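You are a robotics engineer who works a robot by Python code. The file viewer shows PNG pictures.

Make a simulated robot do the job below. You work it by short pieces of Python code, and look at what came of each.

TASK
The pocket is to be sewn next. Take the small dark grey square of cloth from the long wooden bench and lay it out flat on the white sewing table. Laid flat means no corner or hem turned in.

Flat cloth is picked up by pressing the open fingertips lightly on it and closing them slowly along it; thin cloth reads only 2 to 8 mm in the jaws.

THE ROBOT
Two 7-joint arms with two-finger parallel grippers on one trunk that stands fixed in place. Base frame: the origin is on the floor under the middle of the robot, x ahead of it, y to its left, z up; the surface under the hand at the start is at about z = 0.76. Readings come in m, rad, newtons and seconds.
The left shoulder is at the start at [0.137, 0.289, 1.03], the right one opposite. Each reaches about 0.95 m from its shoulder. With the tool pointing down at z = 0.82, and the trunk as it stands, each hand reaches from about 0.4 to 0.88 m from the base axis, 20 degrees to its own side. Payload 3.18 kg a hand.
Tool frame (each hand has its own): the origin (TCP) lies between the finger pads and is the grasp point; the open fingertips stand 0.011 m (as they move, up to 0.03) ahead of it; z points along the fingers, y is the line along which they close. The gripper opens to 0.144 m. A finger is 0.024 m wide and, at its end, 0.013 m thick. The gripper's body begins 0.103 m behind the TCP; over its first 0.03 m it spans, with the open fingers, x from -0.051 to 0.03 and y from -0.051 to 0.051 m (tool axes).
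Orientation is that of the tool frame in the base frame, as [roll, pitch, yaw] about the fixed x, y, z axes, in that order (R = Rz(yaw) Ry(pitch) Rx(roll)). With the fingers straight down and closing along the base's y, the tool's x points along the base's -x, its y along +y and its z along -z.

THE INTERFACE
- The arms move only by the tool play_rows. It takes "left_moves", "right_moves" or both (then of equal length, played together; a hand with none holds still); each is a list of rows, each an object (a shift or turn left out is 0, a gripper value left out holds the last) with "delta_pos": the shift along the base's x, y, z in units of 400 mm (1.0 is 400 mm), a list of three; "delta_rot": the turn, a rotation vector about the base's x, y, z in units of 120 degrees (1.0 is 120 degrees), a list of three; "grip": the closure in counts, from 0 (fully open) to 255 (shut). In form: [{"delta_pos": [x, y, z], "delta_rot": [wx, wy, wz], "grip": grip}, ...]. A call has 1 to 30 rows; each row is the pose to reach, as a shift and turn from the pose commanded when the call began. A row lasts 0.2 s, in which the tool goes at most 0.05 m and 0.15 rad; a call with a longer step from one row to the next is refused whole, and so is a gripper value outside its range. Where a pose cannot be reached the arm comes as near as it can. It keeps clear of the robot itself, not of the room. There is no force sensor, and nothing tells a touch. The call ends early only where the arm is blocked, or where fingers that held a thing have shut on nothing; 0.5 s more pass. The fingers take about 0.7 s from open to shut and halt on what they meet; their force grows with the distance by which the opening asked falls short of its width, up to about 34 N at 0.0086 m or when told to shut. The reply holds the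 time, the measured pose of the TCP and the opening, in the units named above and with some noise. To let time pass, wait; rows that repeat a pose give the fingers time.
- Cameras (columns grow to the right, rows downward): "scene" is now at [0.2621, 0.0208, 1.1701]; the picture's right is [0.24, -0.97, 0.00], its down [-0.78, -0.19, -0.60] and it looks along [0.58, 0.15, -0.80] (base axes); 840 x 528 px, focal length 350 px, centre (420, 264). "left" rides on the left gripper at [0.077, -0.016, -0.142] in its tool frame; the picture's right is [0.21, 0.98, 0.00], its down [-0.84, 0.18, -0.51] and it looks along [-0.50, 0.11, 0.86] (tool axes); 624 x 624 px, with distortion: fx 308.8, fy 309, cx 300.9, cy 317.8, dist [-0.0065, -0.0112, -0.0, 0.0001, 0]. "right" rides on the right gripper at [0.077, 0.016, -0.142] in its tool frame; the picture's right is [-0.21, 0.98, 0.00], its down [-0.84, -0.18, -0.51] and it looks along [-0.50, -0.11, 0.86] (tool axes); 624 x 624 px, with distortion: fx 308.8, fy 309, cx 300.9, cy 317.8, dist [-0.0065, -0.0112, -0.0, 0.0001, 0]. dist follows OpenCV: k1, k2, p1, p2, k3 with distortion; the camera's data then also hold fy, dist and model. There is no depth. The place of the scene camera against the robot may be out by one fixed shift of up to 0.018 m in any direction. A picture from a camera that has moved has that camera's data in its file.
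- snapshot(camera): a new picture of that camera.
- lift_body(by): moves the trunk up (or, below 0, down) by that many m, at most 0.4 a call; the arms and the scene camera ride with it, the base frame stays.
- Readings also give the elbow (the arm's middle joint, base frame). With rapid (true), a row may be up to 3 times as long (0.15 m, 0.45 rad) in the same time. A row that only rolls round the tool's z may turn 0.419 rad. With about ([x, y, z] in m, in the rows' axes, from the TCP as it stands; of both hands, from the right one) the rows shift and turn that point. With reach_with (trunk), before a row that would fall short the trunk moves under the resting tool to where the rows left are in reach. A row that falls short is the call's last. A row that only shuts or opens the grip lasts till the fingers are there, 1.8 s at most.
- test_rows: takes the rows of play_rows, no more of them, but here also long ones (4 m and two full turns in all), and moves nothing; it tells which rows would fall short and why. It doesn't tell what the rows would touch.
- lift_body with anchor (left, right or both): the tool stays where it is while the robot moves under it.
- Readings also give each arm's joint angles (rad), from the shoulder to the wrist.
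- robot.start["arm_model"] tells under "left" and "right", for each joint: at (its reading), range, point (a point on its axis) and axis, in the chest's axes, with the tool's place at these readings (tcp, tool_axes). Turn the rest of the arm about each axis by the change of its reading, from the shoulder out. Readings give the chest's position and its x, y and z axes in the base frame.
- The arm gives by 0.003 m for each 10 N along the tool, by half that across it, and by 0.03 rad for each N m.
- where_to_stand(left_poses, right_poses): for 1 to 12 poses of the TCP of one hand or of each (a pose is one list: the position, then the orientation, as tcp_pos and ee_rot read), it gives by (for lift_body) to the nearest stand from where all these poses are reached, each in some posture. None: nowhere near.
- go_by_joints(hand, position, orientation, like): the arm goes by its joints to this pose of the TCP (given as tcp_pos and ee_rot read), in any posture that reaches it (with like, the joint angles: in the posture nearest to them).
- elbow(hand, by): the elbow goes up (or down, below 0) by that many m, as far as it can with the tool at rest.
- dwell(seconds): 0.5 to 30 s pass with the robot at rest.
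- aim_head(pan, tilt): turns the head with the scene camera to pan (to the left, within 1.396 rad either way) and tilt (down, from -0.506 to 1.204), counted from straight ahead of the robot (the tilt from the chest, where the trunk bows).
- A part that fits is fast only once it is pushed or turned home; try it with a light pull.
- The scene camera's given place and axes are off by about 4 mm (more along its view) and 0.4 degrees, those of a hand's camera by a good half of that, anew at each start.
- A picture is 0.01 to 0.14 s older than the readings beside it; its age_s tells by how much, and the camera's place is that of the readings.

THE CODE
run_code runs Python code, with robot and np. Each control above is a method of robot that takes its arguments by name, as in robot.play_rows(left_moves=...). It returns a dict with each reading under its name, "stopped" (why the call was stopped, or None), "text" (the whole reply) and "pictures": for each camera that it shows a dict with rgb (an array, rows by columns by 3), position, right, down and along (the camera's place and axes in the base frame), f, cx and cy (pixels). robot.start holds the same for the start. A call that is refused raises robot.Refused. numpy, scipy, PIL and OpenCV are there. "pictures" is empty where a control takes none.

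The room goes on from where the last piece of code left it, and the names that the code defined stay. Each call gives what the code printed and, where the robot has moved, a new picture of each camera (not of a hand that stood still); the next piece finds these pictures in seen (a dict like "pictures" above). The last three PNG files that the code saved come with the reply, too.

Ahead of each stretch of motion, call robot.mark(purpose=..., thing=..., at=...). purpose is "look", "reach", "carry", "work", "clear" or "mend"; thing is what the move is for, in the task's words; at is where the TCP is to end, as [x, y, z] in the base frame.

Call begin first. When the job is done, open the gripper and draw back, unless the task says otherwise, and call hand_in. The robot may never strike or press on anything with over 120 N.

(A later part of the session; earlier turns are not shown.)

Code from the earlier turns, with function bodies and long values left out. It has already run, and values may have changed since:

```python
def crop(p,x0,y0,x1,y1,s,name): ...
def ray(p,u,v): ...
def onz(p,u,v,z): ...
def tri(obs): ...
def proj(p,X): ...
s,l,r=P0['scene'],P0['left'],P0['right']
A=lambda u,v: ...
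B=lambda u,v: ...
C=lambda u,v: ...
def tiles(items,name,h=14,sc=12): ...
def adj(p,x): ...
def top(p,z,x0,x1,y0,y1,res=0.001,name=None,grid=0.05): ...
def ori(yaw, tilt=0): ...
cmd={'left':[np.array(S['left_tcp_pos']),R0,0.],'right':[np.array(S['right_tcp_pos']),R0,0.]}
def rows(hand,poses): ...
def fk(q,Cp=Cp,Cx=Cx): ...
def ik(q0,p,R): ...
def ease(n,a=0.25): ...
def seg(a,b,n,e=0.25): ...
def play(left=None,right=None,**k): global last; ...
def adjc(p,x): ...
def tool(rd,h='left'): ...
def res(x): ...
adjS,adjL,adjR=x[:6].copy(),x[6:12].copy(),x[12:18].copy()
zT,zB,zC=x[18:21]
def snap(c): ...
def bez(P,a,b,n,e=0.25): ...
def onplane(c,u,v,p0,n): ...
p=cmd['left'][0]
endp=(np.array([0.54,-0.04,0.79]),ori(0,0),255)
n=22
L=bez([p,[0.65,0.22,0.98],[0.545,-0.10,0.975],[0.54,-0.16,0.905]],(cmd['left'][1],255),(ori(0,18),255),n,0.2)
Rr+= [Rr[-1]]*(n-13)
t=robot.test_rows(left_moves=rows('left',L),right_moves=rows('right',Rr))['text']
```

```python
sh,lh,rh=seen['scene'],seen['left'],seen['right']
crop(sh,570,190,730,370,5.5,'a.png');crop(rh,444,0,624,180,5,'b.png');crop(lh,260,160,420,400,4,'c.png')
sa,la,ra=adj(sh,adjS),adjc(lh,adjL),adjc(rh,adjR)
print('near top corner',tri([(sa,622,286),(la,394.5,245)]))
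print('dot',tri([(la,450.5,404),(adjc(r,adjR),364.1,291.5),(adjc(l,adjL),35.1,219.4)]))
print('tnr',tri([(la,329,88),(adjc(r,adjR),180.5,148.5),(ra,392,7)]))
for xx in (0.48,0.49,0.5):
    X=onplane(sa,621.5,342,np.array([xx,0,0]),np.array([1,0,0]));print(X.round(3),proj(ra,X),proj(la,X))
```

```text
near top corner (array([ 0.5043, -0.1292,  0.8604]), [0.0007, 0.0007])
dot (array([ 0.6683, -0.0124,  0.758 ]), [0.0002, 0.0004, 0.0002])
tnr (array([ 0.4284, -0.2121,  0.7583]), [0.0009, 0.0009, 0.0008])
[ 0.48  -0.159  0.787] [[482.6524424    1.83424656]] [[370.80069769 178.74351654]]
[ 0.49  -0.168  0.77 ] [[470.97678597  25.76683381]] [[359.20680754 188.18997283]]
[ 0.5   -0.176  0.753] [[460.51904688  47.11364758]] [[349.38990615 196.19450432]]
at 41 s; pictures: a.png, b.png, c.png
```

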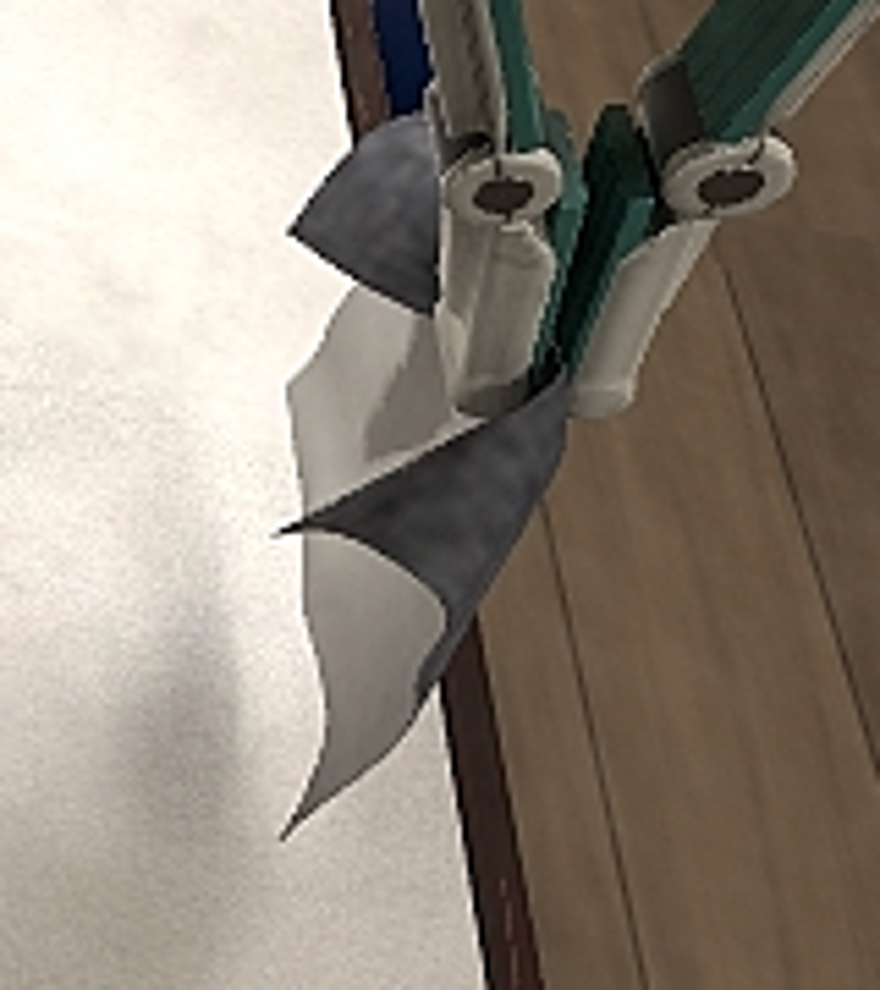

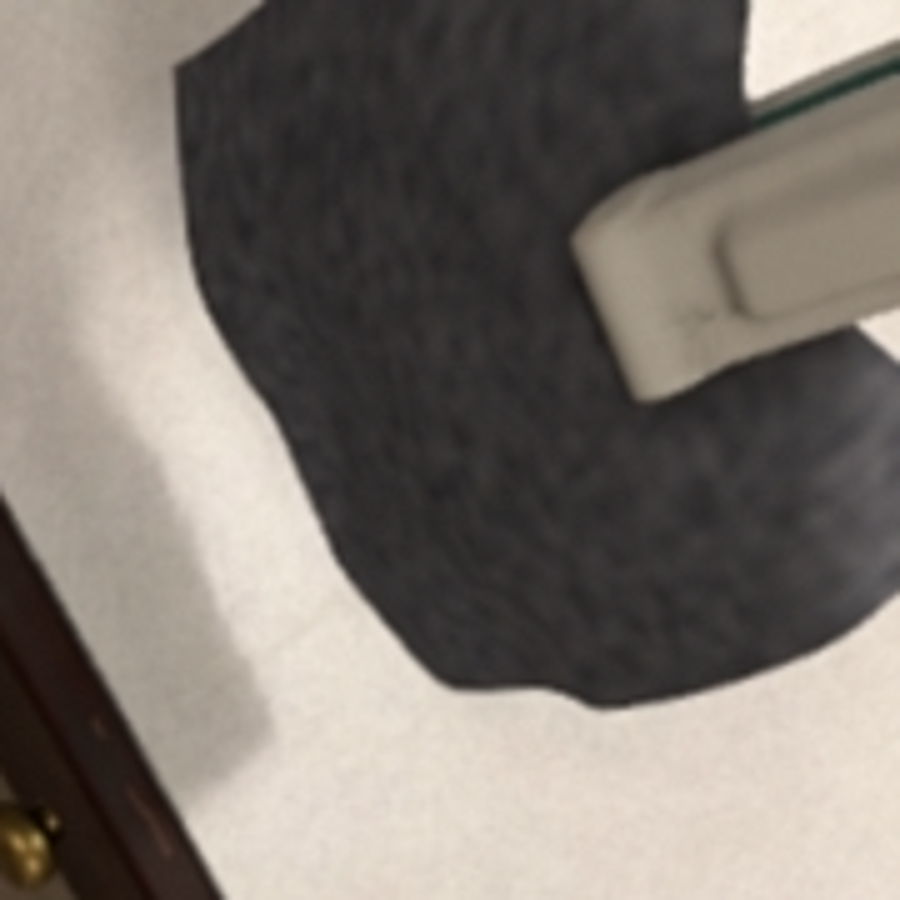

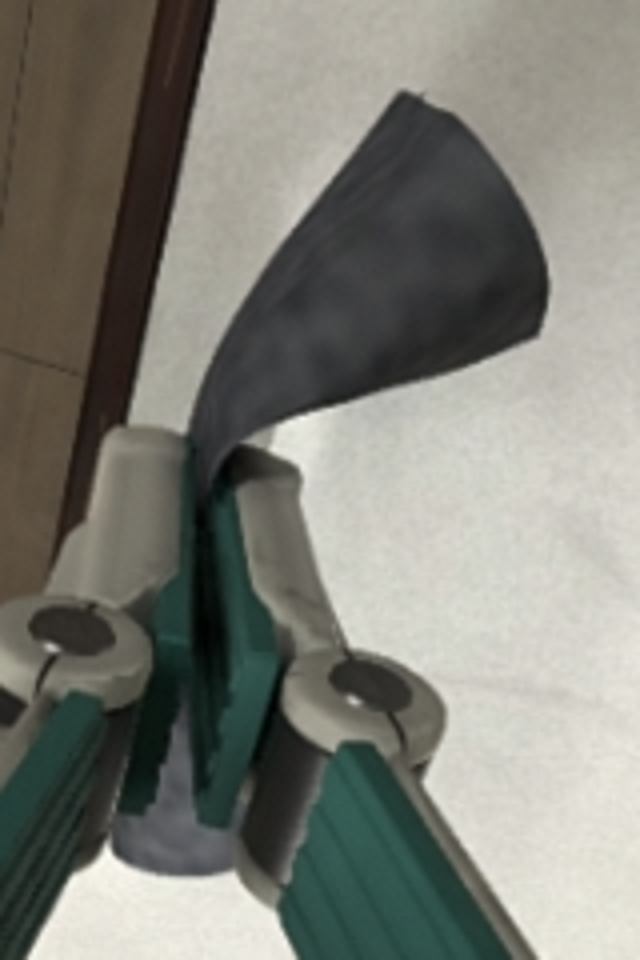

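```python
p=cmd['left'][0]
L=bez([p,[0.54,-0.135,0.865],[0.54,-0.09,0.83],[0.54,-0.045,0.802]],(cmd['left'][1],255),(ori(0,0),255),15,0.2)
robot.mark(purpose='carry',thing='small dark grey square of cloth',at=[0.54,-0.045,0.789])
play(L)
crop(snap('left'),120,130,440,430,3,'b.png');crop(snap('scene'),490,210,670,380,5.5,'a.png')
```

```text
None
time_s: 44.9
left_tcp_pos: [0.5391, -0.0458, 0.802]
left_ee_rot: [-3.141, 0.001, -3.141]
left_finger_gap: 0.0017
left_joint angles: [2.232, 0.075, -1.752, 1.644, 2.29, -1.67, 2.035]
left_elbow: [0.4929, 0.2862, 1.1056]
right_tcp_pos: [0.509, -0.3994, 1.011]
right_ee_rot: [-3.141, 0.001, 2.614]
right_finger_gap: 0.1435
right_joint angles: [2.805, 1.147, -1.862, 1.925, -2.012, 2.381, -2.712]
right_elbow: [0.2699, -0.6082, 1.1511]
left joints allow a turn about the tool's z of: [5.76, -1.222]
trunk travel left (down, up): [-0.117, 0.252]
chest position: [0.1195, 0.0, 1.0388]
chest axes: [[0.9052, 0.0, -0.4249], [0.0, 1.0, 0.0], [0.4249, 0.0, 0.9052]]
head pan, tilt: [0.246, 0.929]
cmd [ 0.54  -0.045  0.802]
at 45 s; pictures: scene, left, b.png, a.png
```

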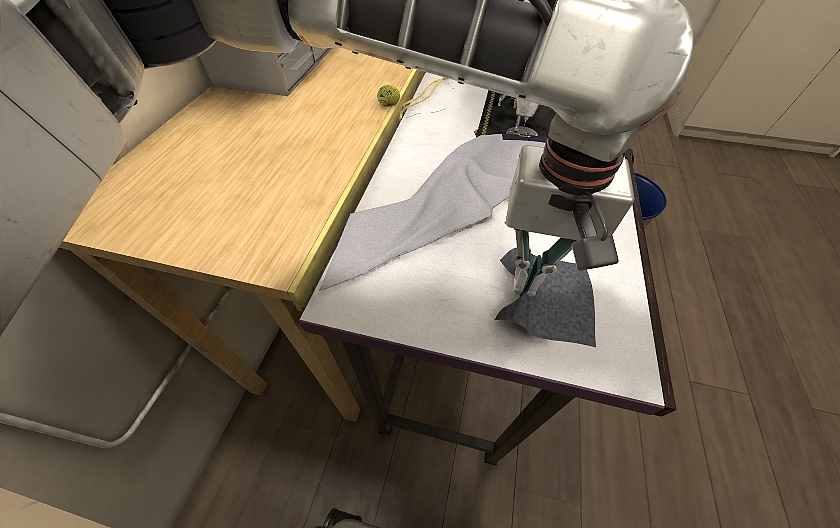

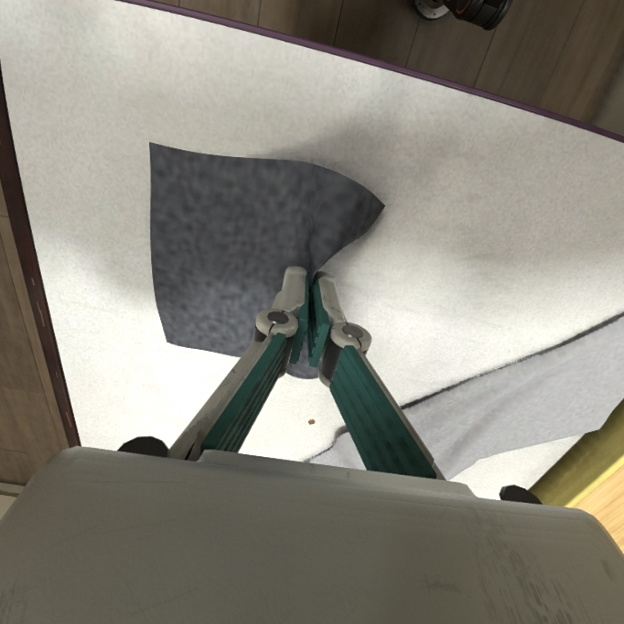

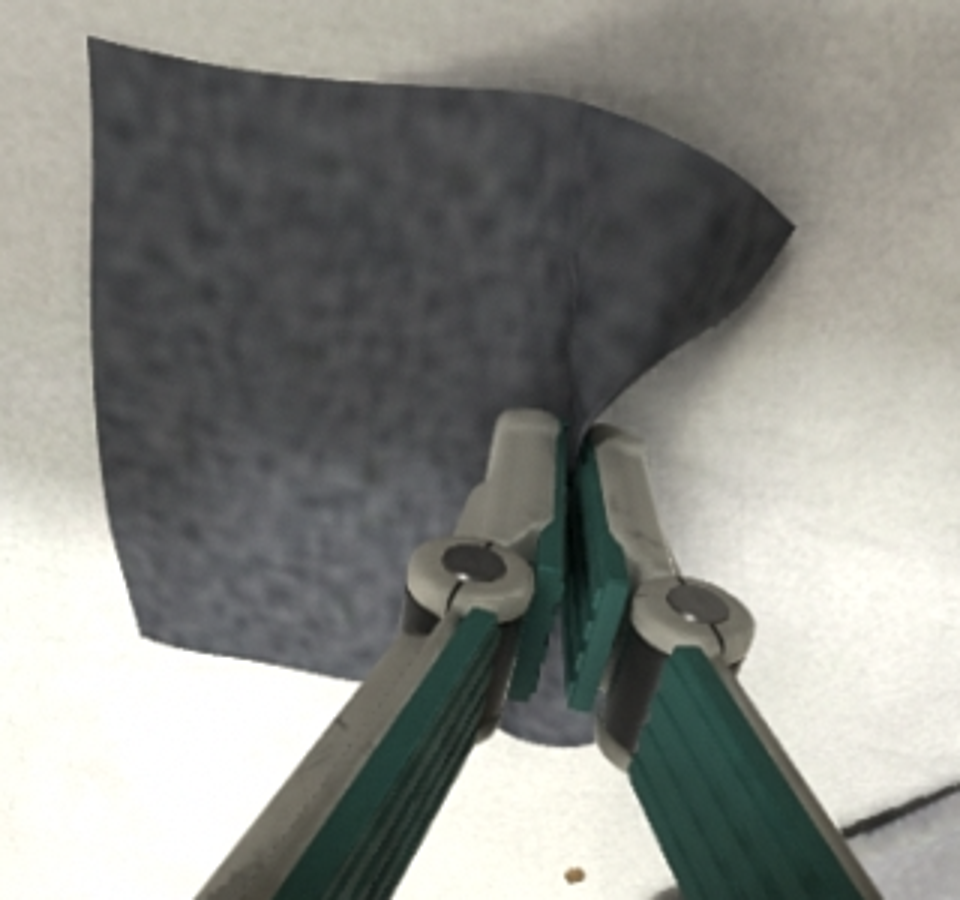

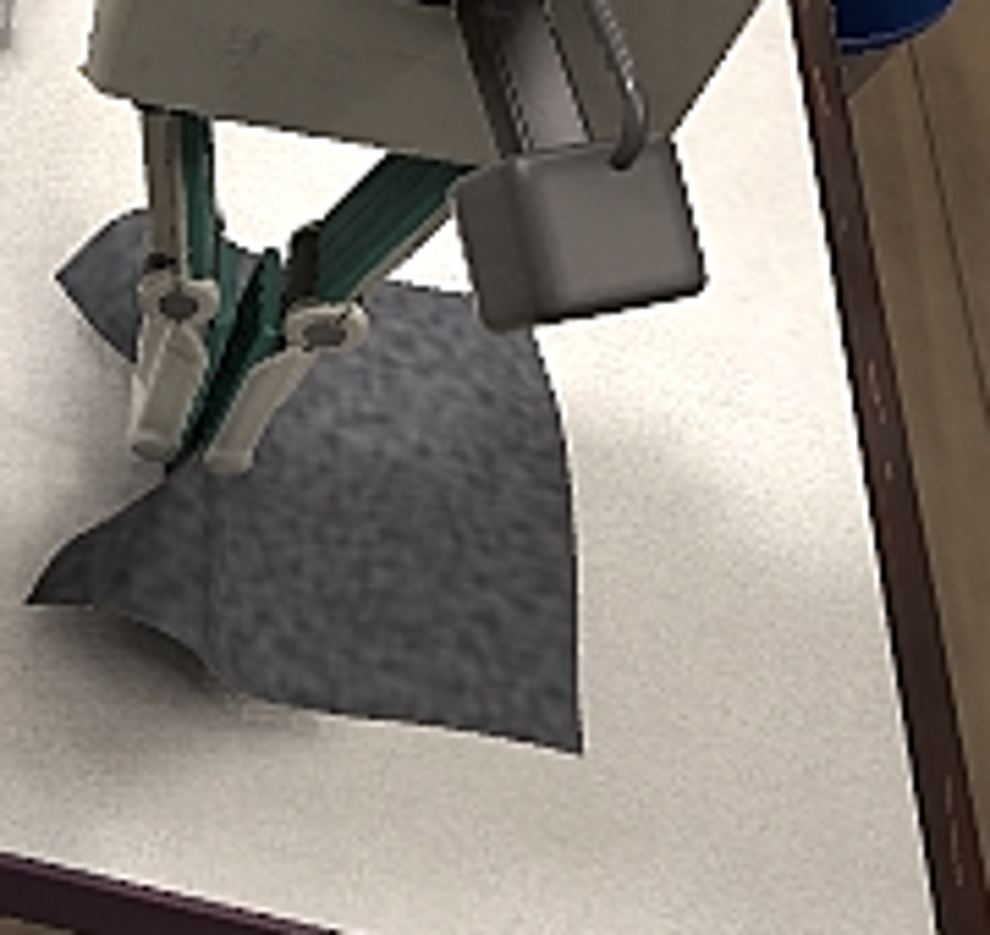

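```python
a=(np.array([0.54,-0.046,0.7890]),ori(0),255)
play(seg(cmd['left'],a,3,0.3))
robot.mark(purpose='work',thing='small dark grey square of cloth',at=[0.54,-0.046,0.788])
b=(np.array([0.54,-0.046,0.7882]),ori(0),172)
play(seg(a,b,9,0))
crop(snap('left'),80,100,440,430,3,'b.png');crop(snap('scene'),470,210,650,380,5.5,'a.png')
```

```text
None
time_s: 45.8
left_tcp_pos: [0.5387, -0.0457, 0.7896]
left_ee_rot: [3.14, 0.001, -3.141]
left_finger_gap: 0.0017
left_joint angles: [2.213, 0.07, -1.763, 1.642, 2.262, -1.656, 2.033]
left_elbow: [0.4929, 0.2805, 1.0985]
right_tcp_pos: [0.509, -0.3994, 1.0109]
right_ee_rot: [-3.141, 0.001, 2.616]
right_finger_gap: 0.1435
right_joint angles: [2.805, 1.147, -1.862, 1.925, -2.012, 2.381, -2.712]
right_elbow: [0.2699, -0.6082, 1.1511]
left joints allow a turn about the tool's z of: [5.76, -1.222]
trunk travel left (down, up): [-0.117, 0.252]
chest position: [0.1195, 0.0006, 1.0391]
chest axes: [[0.9052, 0.0, -0.4251], [0.0, 1.0, 0.0], [0.4251, 0.0, 0.9052]]
head pan, tilt: [0.246, 0.929]
cmd [ 0.54  -0.046  0.789]
None
time_s: 54.0
left_tcp_pos: [0.5375, -0.0472, 0.7909]
left_ee_rot: [-3.14, 0.003, -3.141]
left_finger_gap: 0.0463
left_joint angles: [2.213, 0.07, -1.761, 1.644, 2.26, -1.655, 2.035]
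left_elbow: [0.4951, 0.2848, 1.0988]
right_tcp_pos: [0.5087, -0.3994, 1.0111]
right_ee_rot: [-3.141, 0.001, 2.616]
right_finger_gap: 0.1435
right_joint angles: [2.803, 1.147, -1.862, 1.925, -2.012, 2.381, -2.71]
right_elbow: [0.2699, -0.6082, 1.1511]
left joints allow a turn about the tool's z of: [5.76, -1.222]
trunk travel left (down, up): [-0.117, 0.252]
chest position: [0.119, 0.0006, 1.0393]
chest axes: [[0.9055, 0.0, -0.4243], [0.0, 1.0, 0.0], [0.4243, 0.0, 0.9055]]
head pan, tilt: [0.246, 0.929]
cmd [ 0.54   -0.046   0.7882]
at 54 s; pictures: scene, left, b.png, a.png
```

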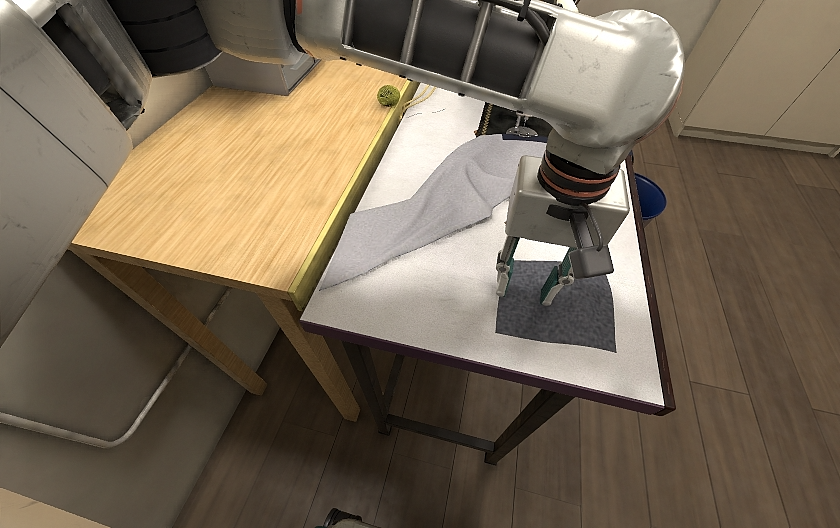

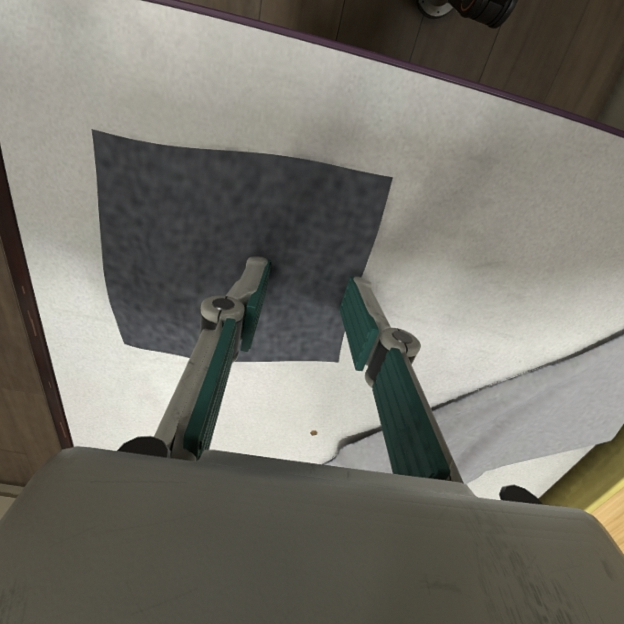

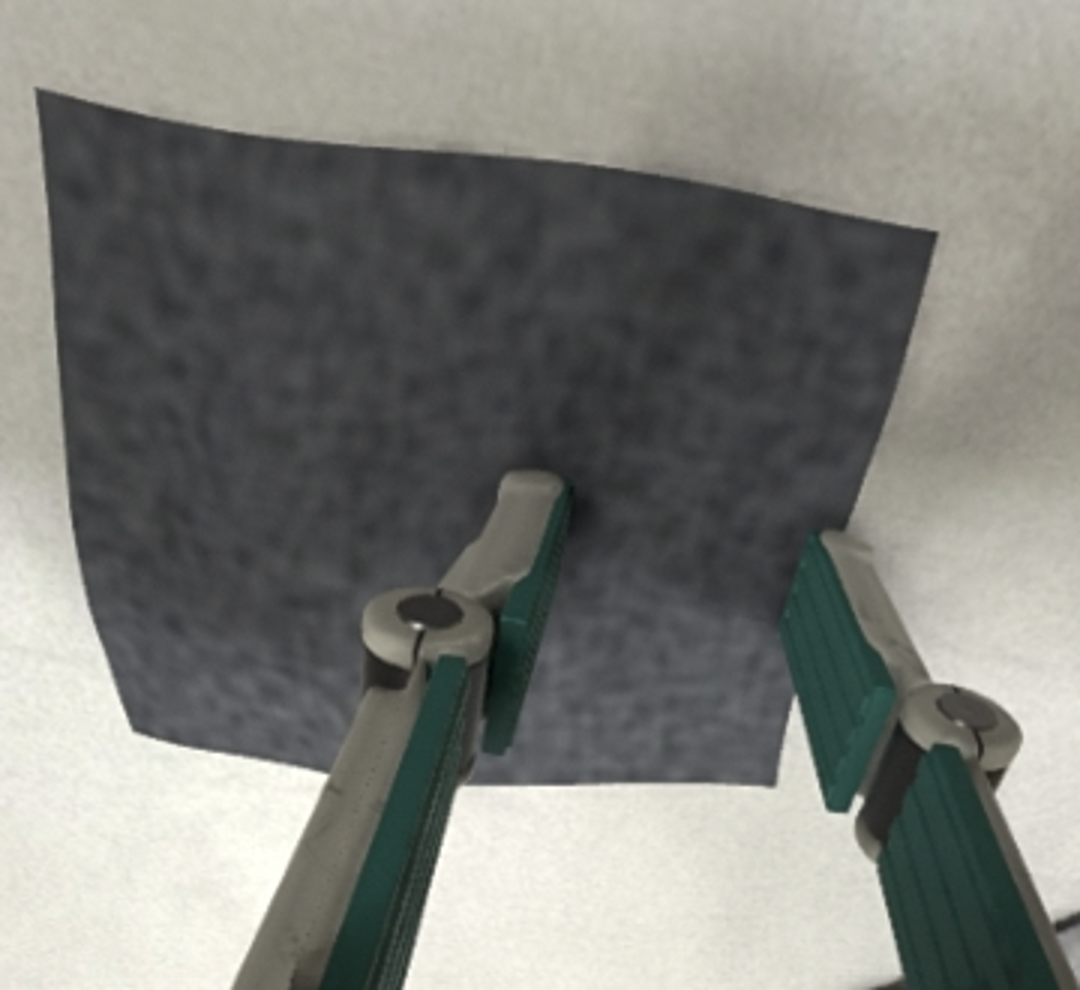

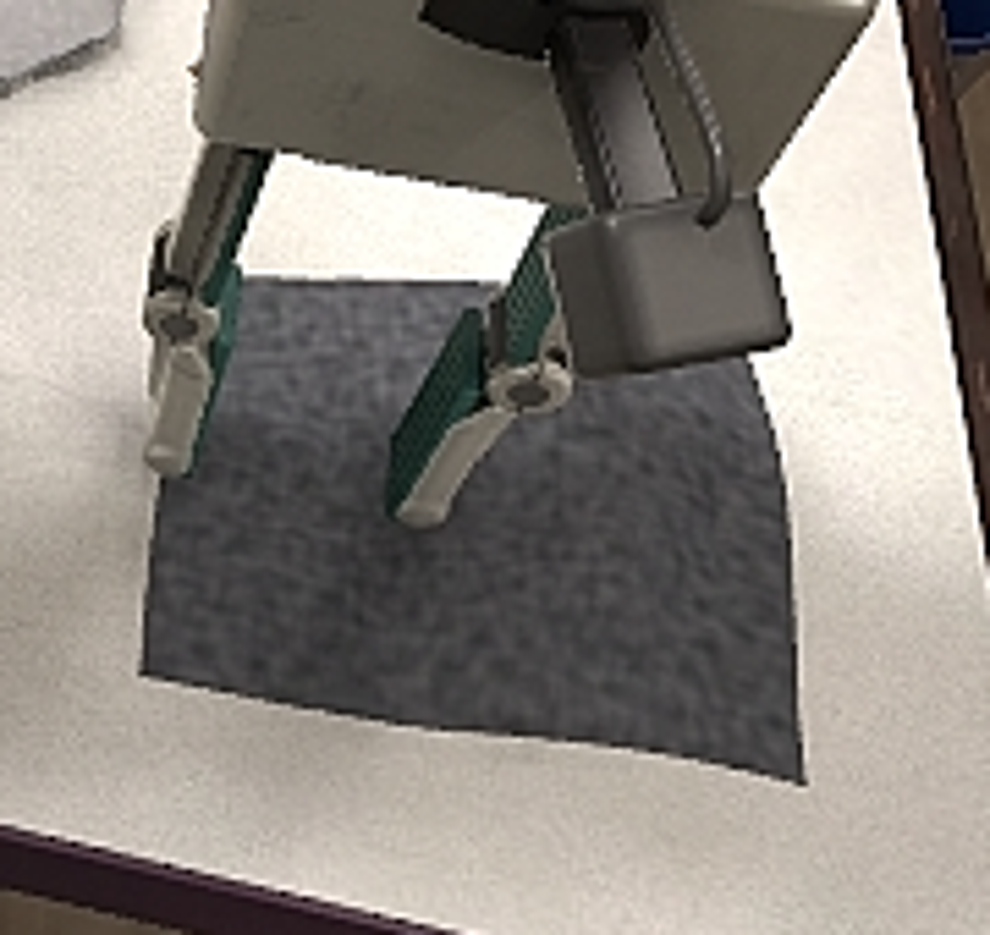

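```python
p=cmd['left'][0]
robot.mark(purpose='clear',thing='small dark grey square of cloth',at=[0.56,0.12,0.96])
L=bez([p,p+[0,0,0.07],[0.54,-0.046,0.93],[0.56,0.12,0.96]],(ori(0),172),(ori(0),172),13,0.35)
L=[(a,q,172*(1-np.clip((a[2]-0.82)/0.12,0,1))) for a,q,g in L]
print(np.linalg.norm(np.diff([a[0] for a in L],axis=0),axis=1).max())
play(L)
sf,lf=snap('scene'),snap('left')
top(adj(sf,adjS),0.760,0.41,0.70,-0.23,0.06,res=0.0003,name='a.png',grid=0.02)
top(adjc(lf,adjL),0.760,0.41,0.70,-0.23,0.06,res=0.0003,name='b.png',grid=0.02)
im=top(adj(sf,adjS),0.760,0.45,0.64,-0.19,0.01,res=0.0005,grid=0)
print('area now',(im.mean(2)<135).sum()*.0005**2)
im=top(adj(s,adjS),zC,0.72,0.896,0.43,0.60,res=0.0005,grid=0).astype(float)
print('area start',((im[...,0]-im[...,2])<35).sum()*.0005**2)
```

```text
0.03531463516579086
None
time_s: 57.2
left_tcp_pos: [0.558, 0.1211, 0.9599]
left_ee_rot: [-3.138, -0.001, -3.141]
left_finger_gap: 0.144
left_joint angles: [2.499, 0.492, -1.684, 1.785, 2.656, -1.951, 1.909]
left_elbow: [0.4314, 0.43, 1.1871]
right_tcp_pos: [0.5089, -0.3993, 1.0112]
right_ee_rot: [-3.141, 0.001, 2.616]
right_finger_gap: 0.144
right_joint angles: [2.798, 1.147, -1.862, 1.925, -2.011, 2.377, -2.709]
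right_elbow: [0.2662, -0.6094, 1.1525]
left joints allow a turn about the tool's z of: [5.411, -1.571]
trunk travel left (down, up): [-0.117, 0.252]
chest position: [0.1176, 0.0014, 1.0398]
chest axes: [[0.9067, 0.0, -0.4217], [-0.0001, 1.0, -0.0001], [0.4217, 0.0001, 0.9067]]
head pan, tilt: [0.246, 0.929]
cmd [0.56 0.12 0.96]
area now 0.019445749999999998
area start 0.01930275
at 57 s; pictures: scene, left, a.png, b.png
```

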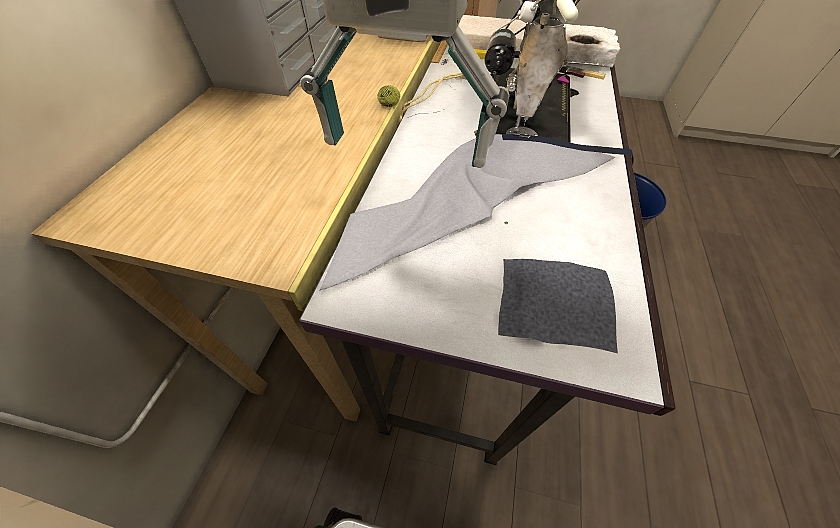

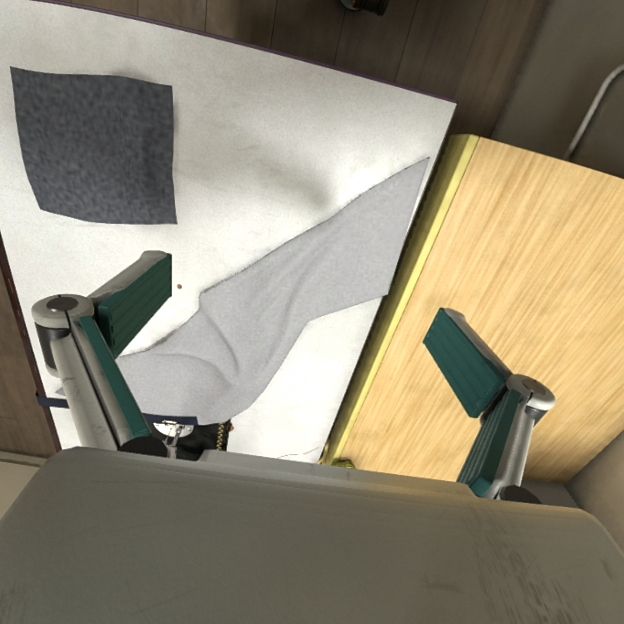

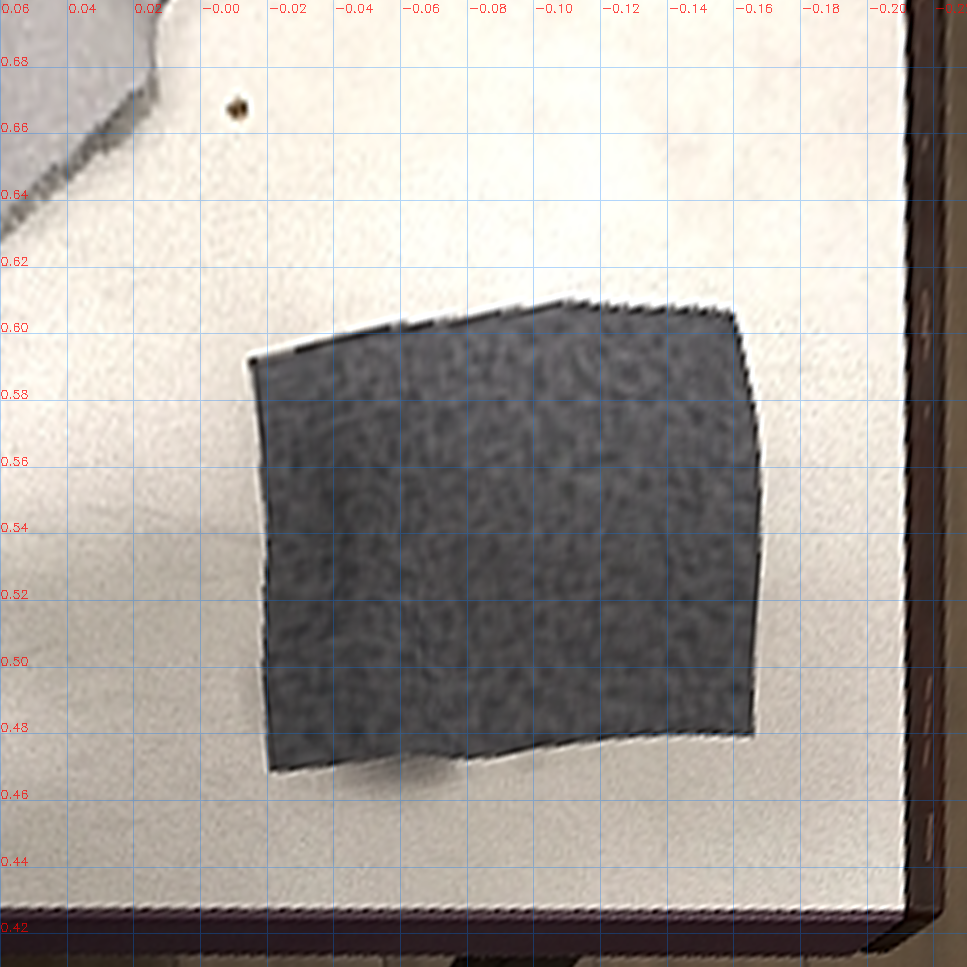

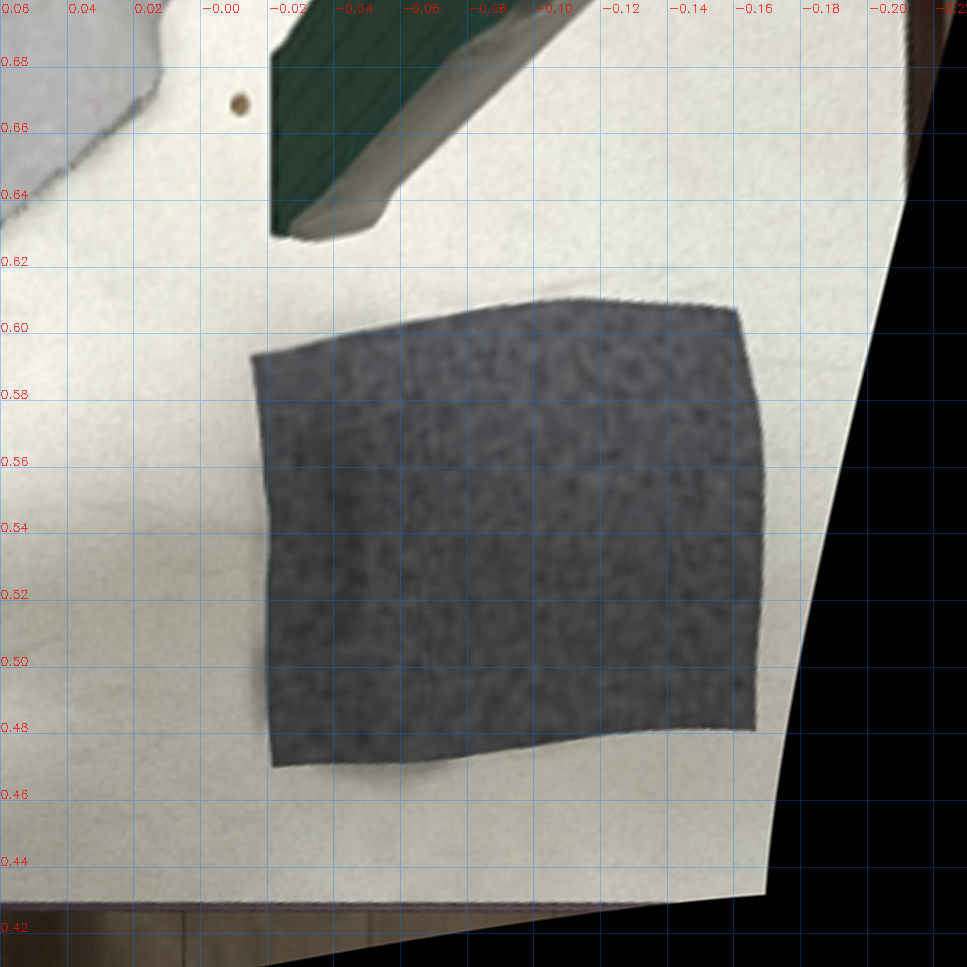

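```python
from scipy.ndimage import gaussian_filter as gf
def avg(c,n=4):
    ps=[snap(c) for _ in range(n)];q=dict(ps[-1]);q['rgb']=np.mean([a['rgb'] for a in ps],0).astype(np.float32);return q
sA,lA=adj(avg('scene'),adjS),adjc(avg('left'),adjL)
zs=np.arange(0.750,0.780,0.0005);sc=[]
def hp(c,z,dx=0):
    g=top(c,z,0.46+dx,0.6199+dx,-0.1799,0.0,res=0.0005,grid=0).mean(2);g=np.minimum(g,110);return gf(g,1.2)-gf(g,6)
for dx in (0,0.0005,0.001,0.0015):
    sc=[]
    for z in zs:
        a,b=hp(sA,z),hp(lA,z,dx);sc.append(gf(a*b,9)/np.sqrt(gf(a*a,9)*gf(b*b,9)+1e-6))
    sc=np.array(sc);print(dx,sc.max(0)[60:260,60:320].mean())
    if dx==0.0005: H=zs[sc.argmax(0)]
np.set_printoptions(linewidth=200)
print(((H[60:281:30,50:331:20]-0.759)*1000).round(0))
crop(seen['scene'],485,245,635,365,6,'a.png');crop(seen['left'],0,50,200,240,5,'b.png')
```

```text
0 0.7042788
0.0005 0.7822754
0.001 0.846803
0.0015 0.89420074
[[ 2.  3.  4.  4.  2.  0.  0.  1.  2.  1.  0.  0.  2.  2.  2.]
 [ 2.  4.  6.  5.  2.  1.  0.  1.  2.  2.  2.  2.  2.  1.  2.]
 [ 3.  3.  6.  5.  2.  1.  0.  1.  1.  1.  1.  1.  2.  0.  2.]
 [ 3.  2.  6.  5.  2.  1.  1.  0.  1.  1.  2.  1.  1.  0.  2.]
 [ 3.  2.  7.  5.  2.  1.  1.  0.  1.  1.  1.  1.  0.  0.  2.]
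 [ 4.  3.  8.  6.  3.  1.  1.  1.  1.  2.  1.  1.  0.  1.  2.]
 [ 4.  5.  7.  7.  5.  1.  1.  1.  1.  1.  0.  0. -0.  0.  2.]
 [ 4.  3.  6.  7.  5.  1.  0. -0. -0. -1. -1. -1. -2. -2. -1.]]
at 57 s; pictures: a.png, b.png
```

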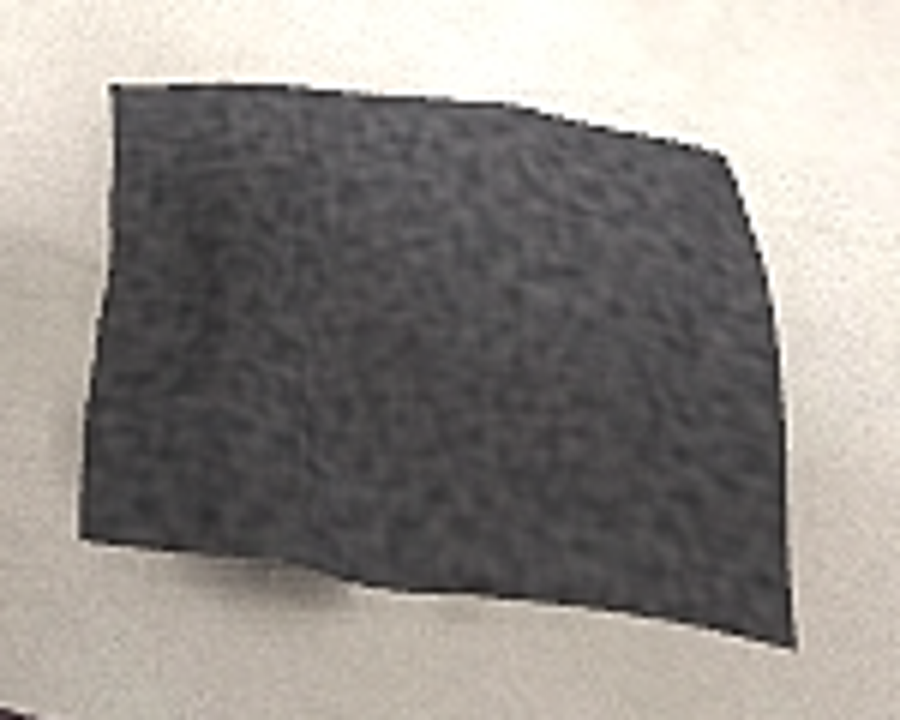

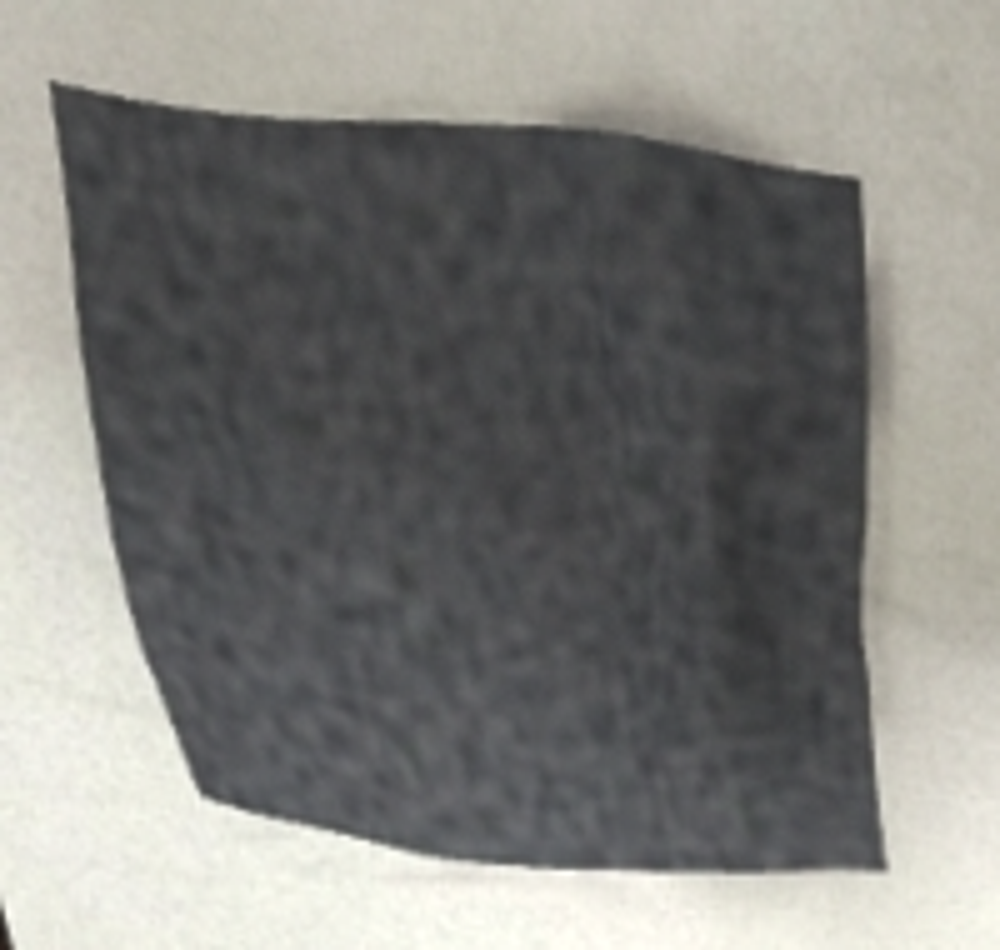

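Request:
hand_in()

```text
Handed in.
```

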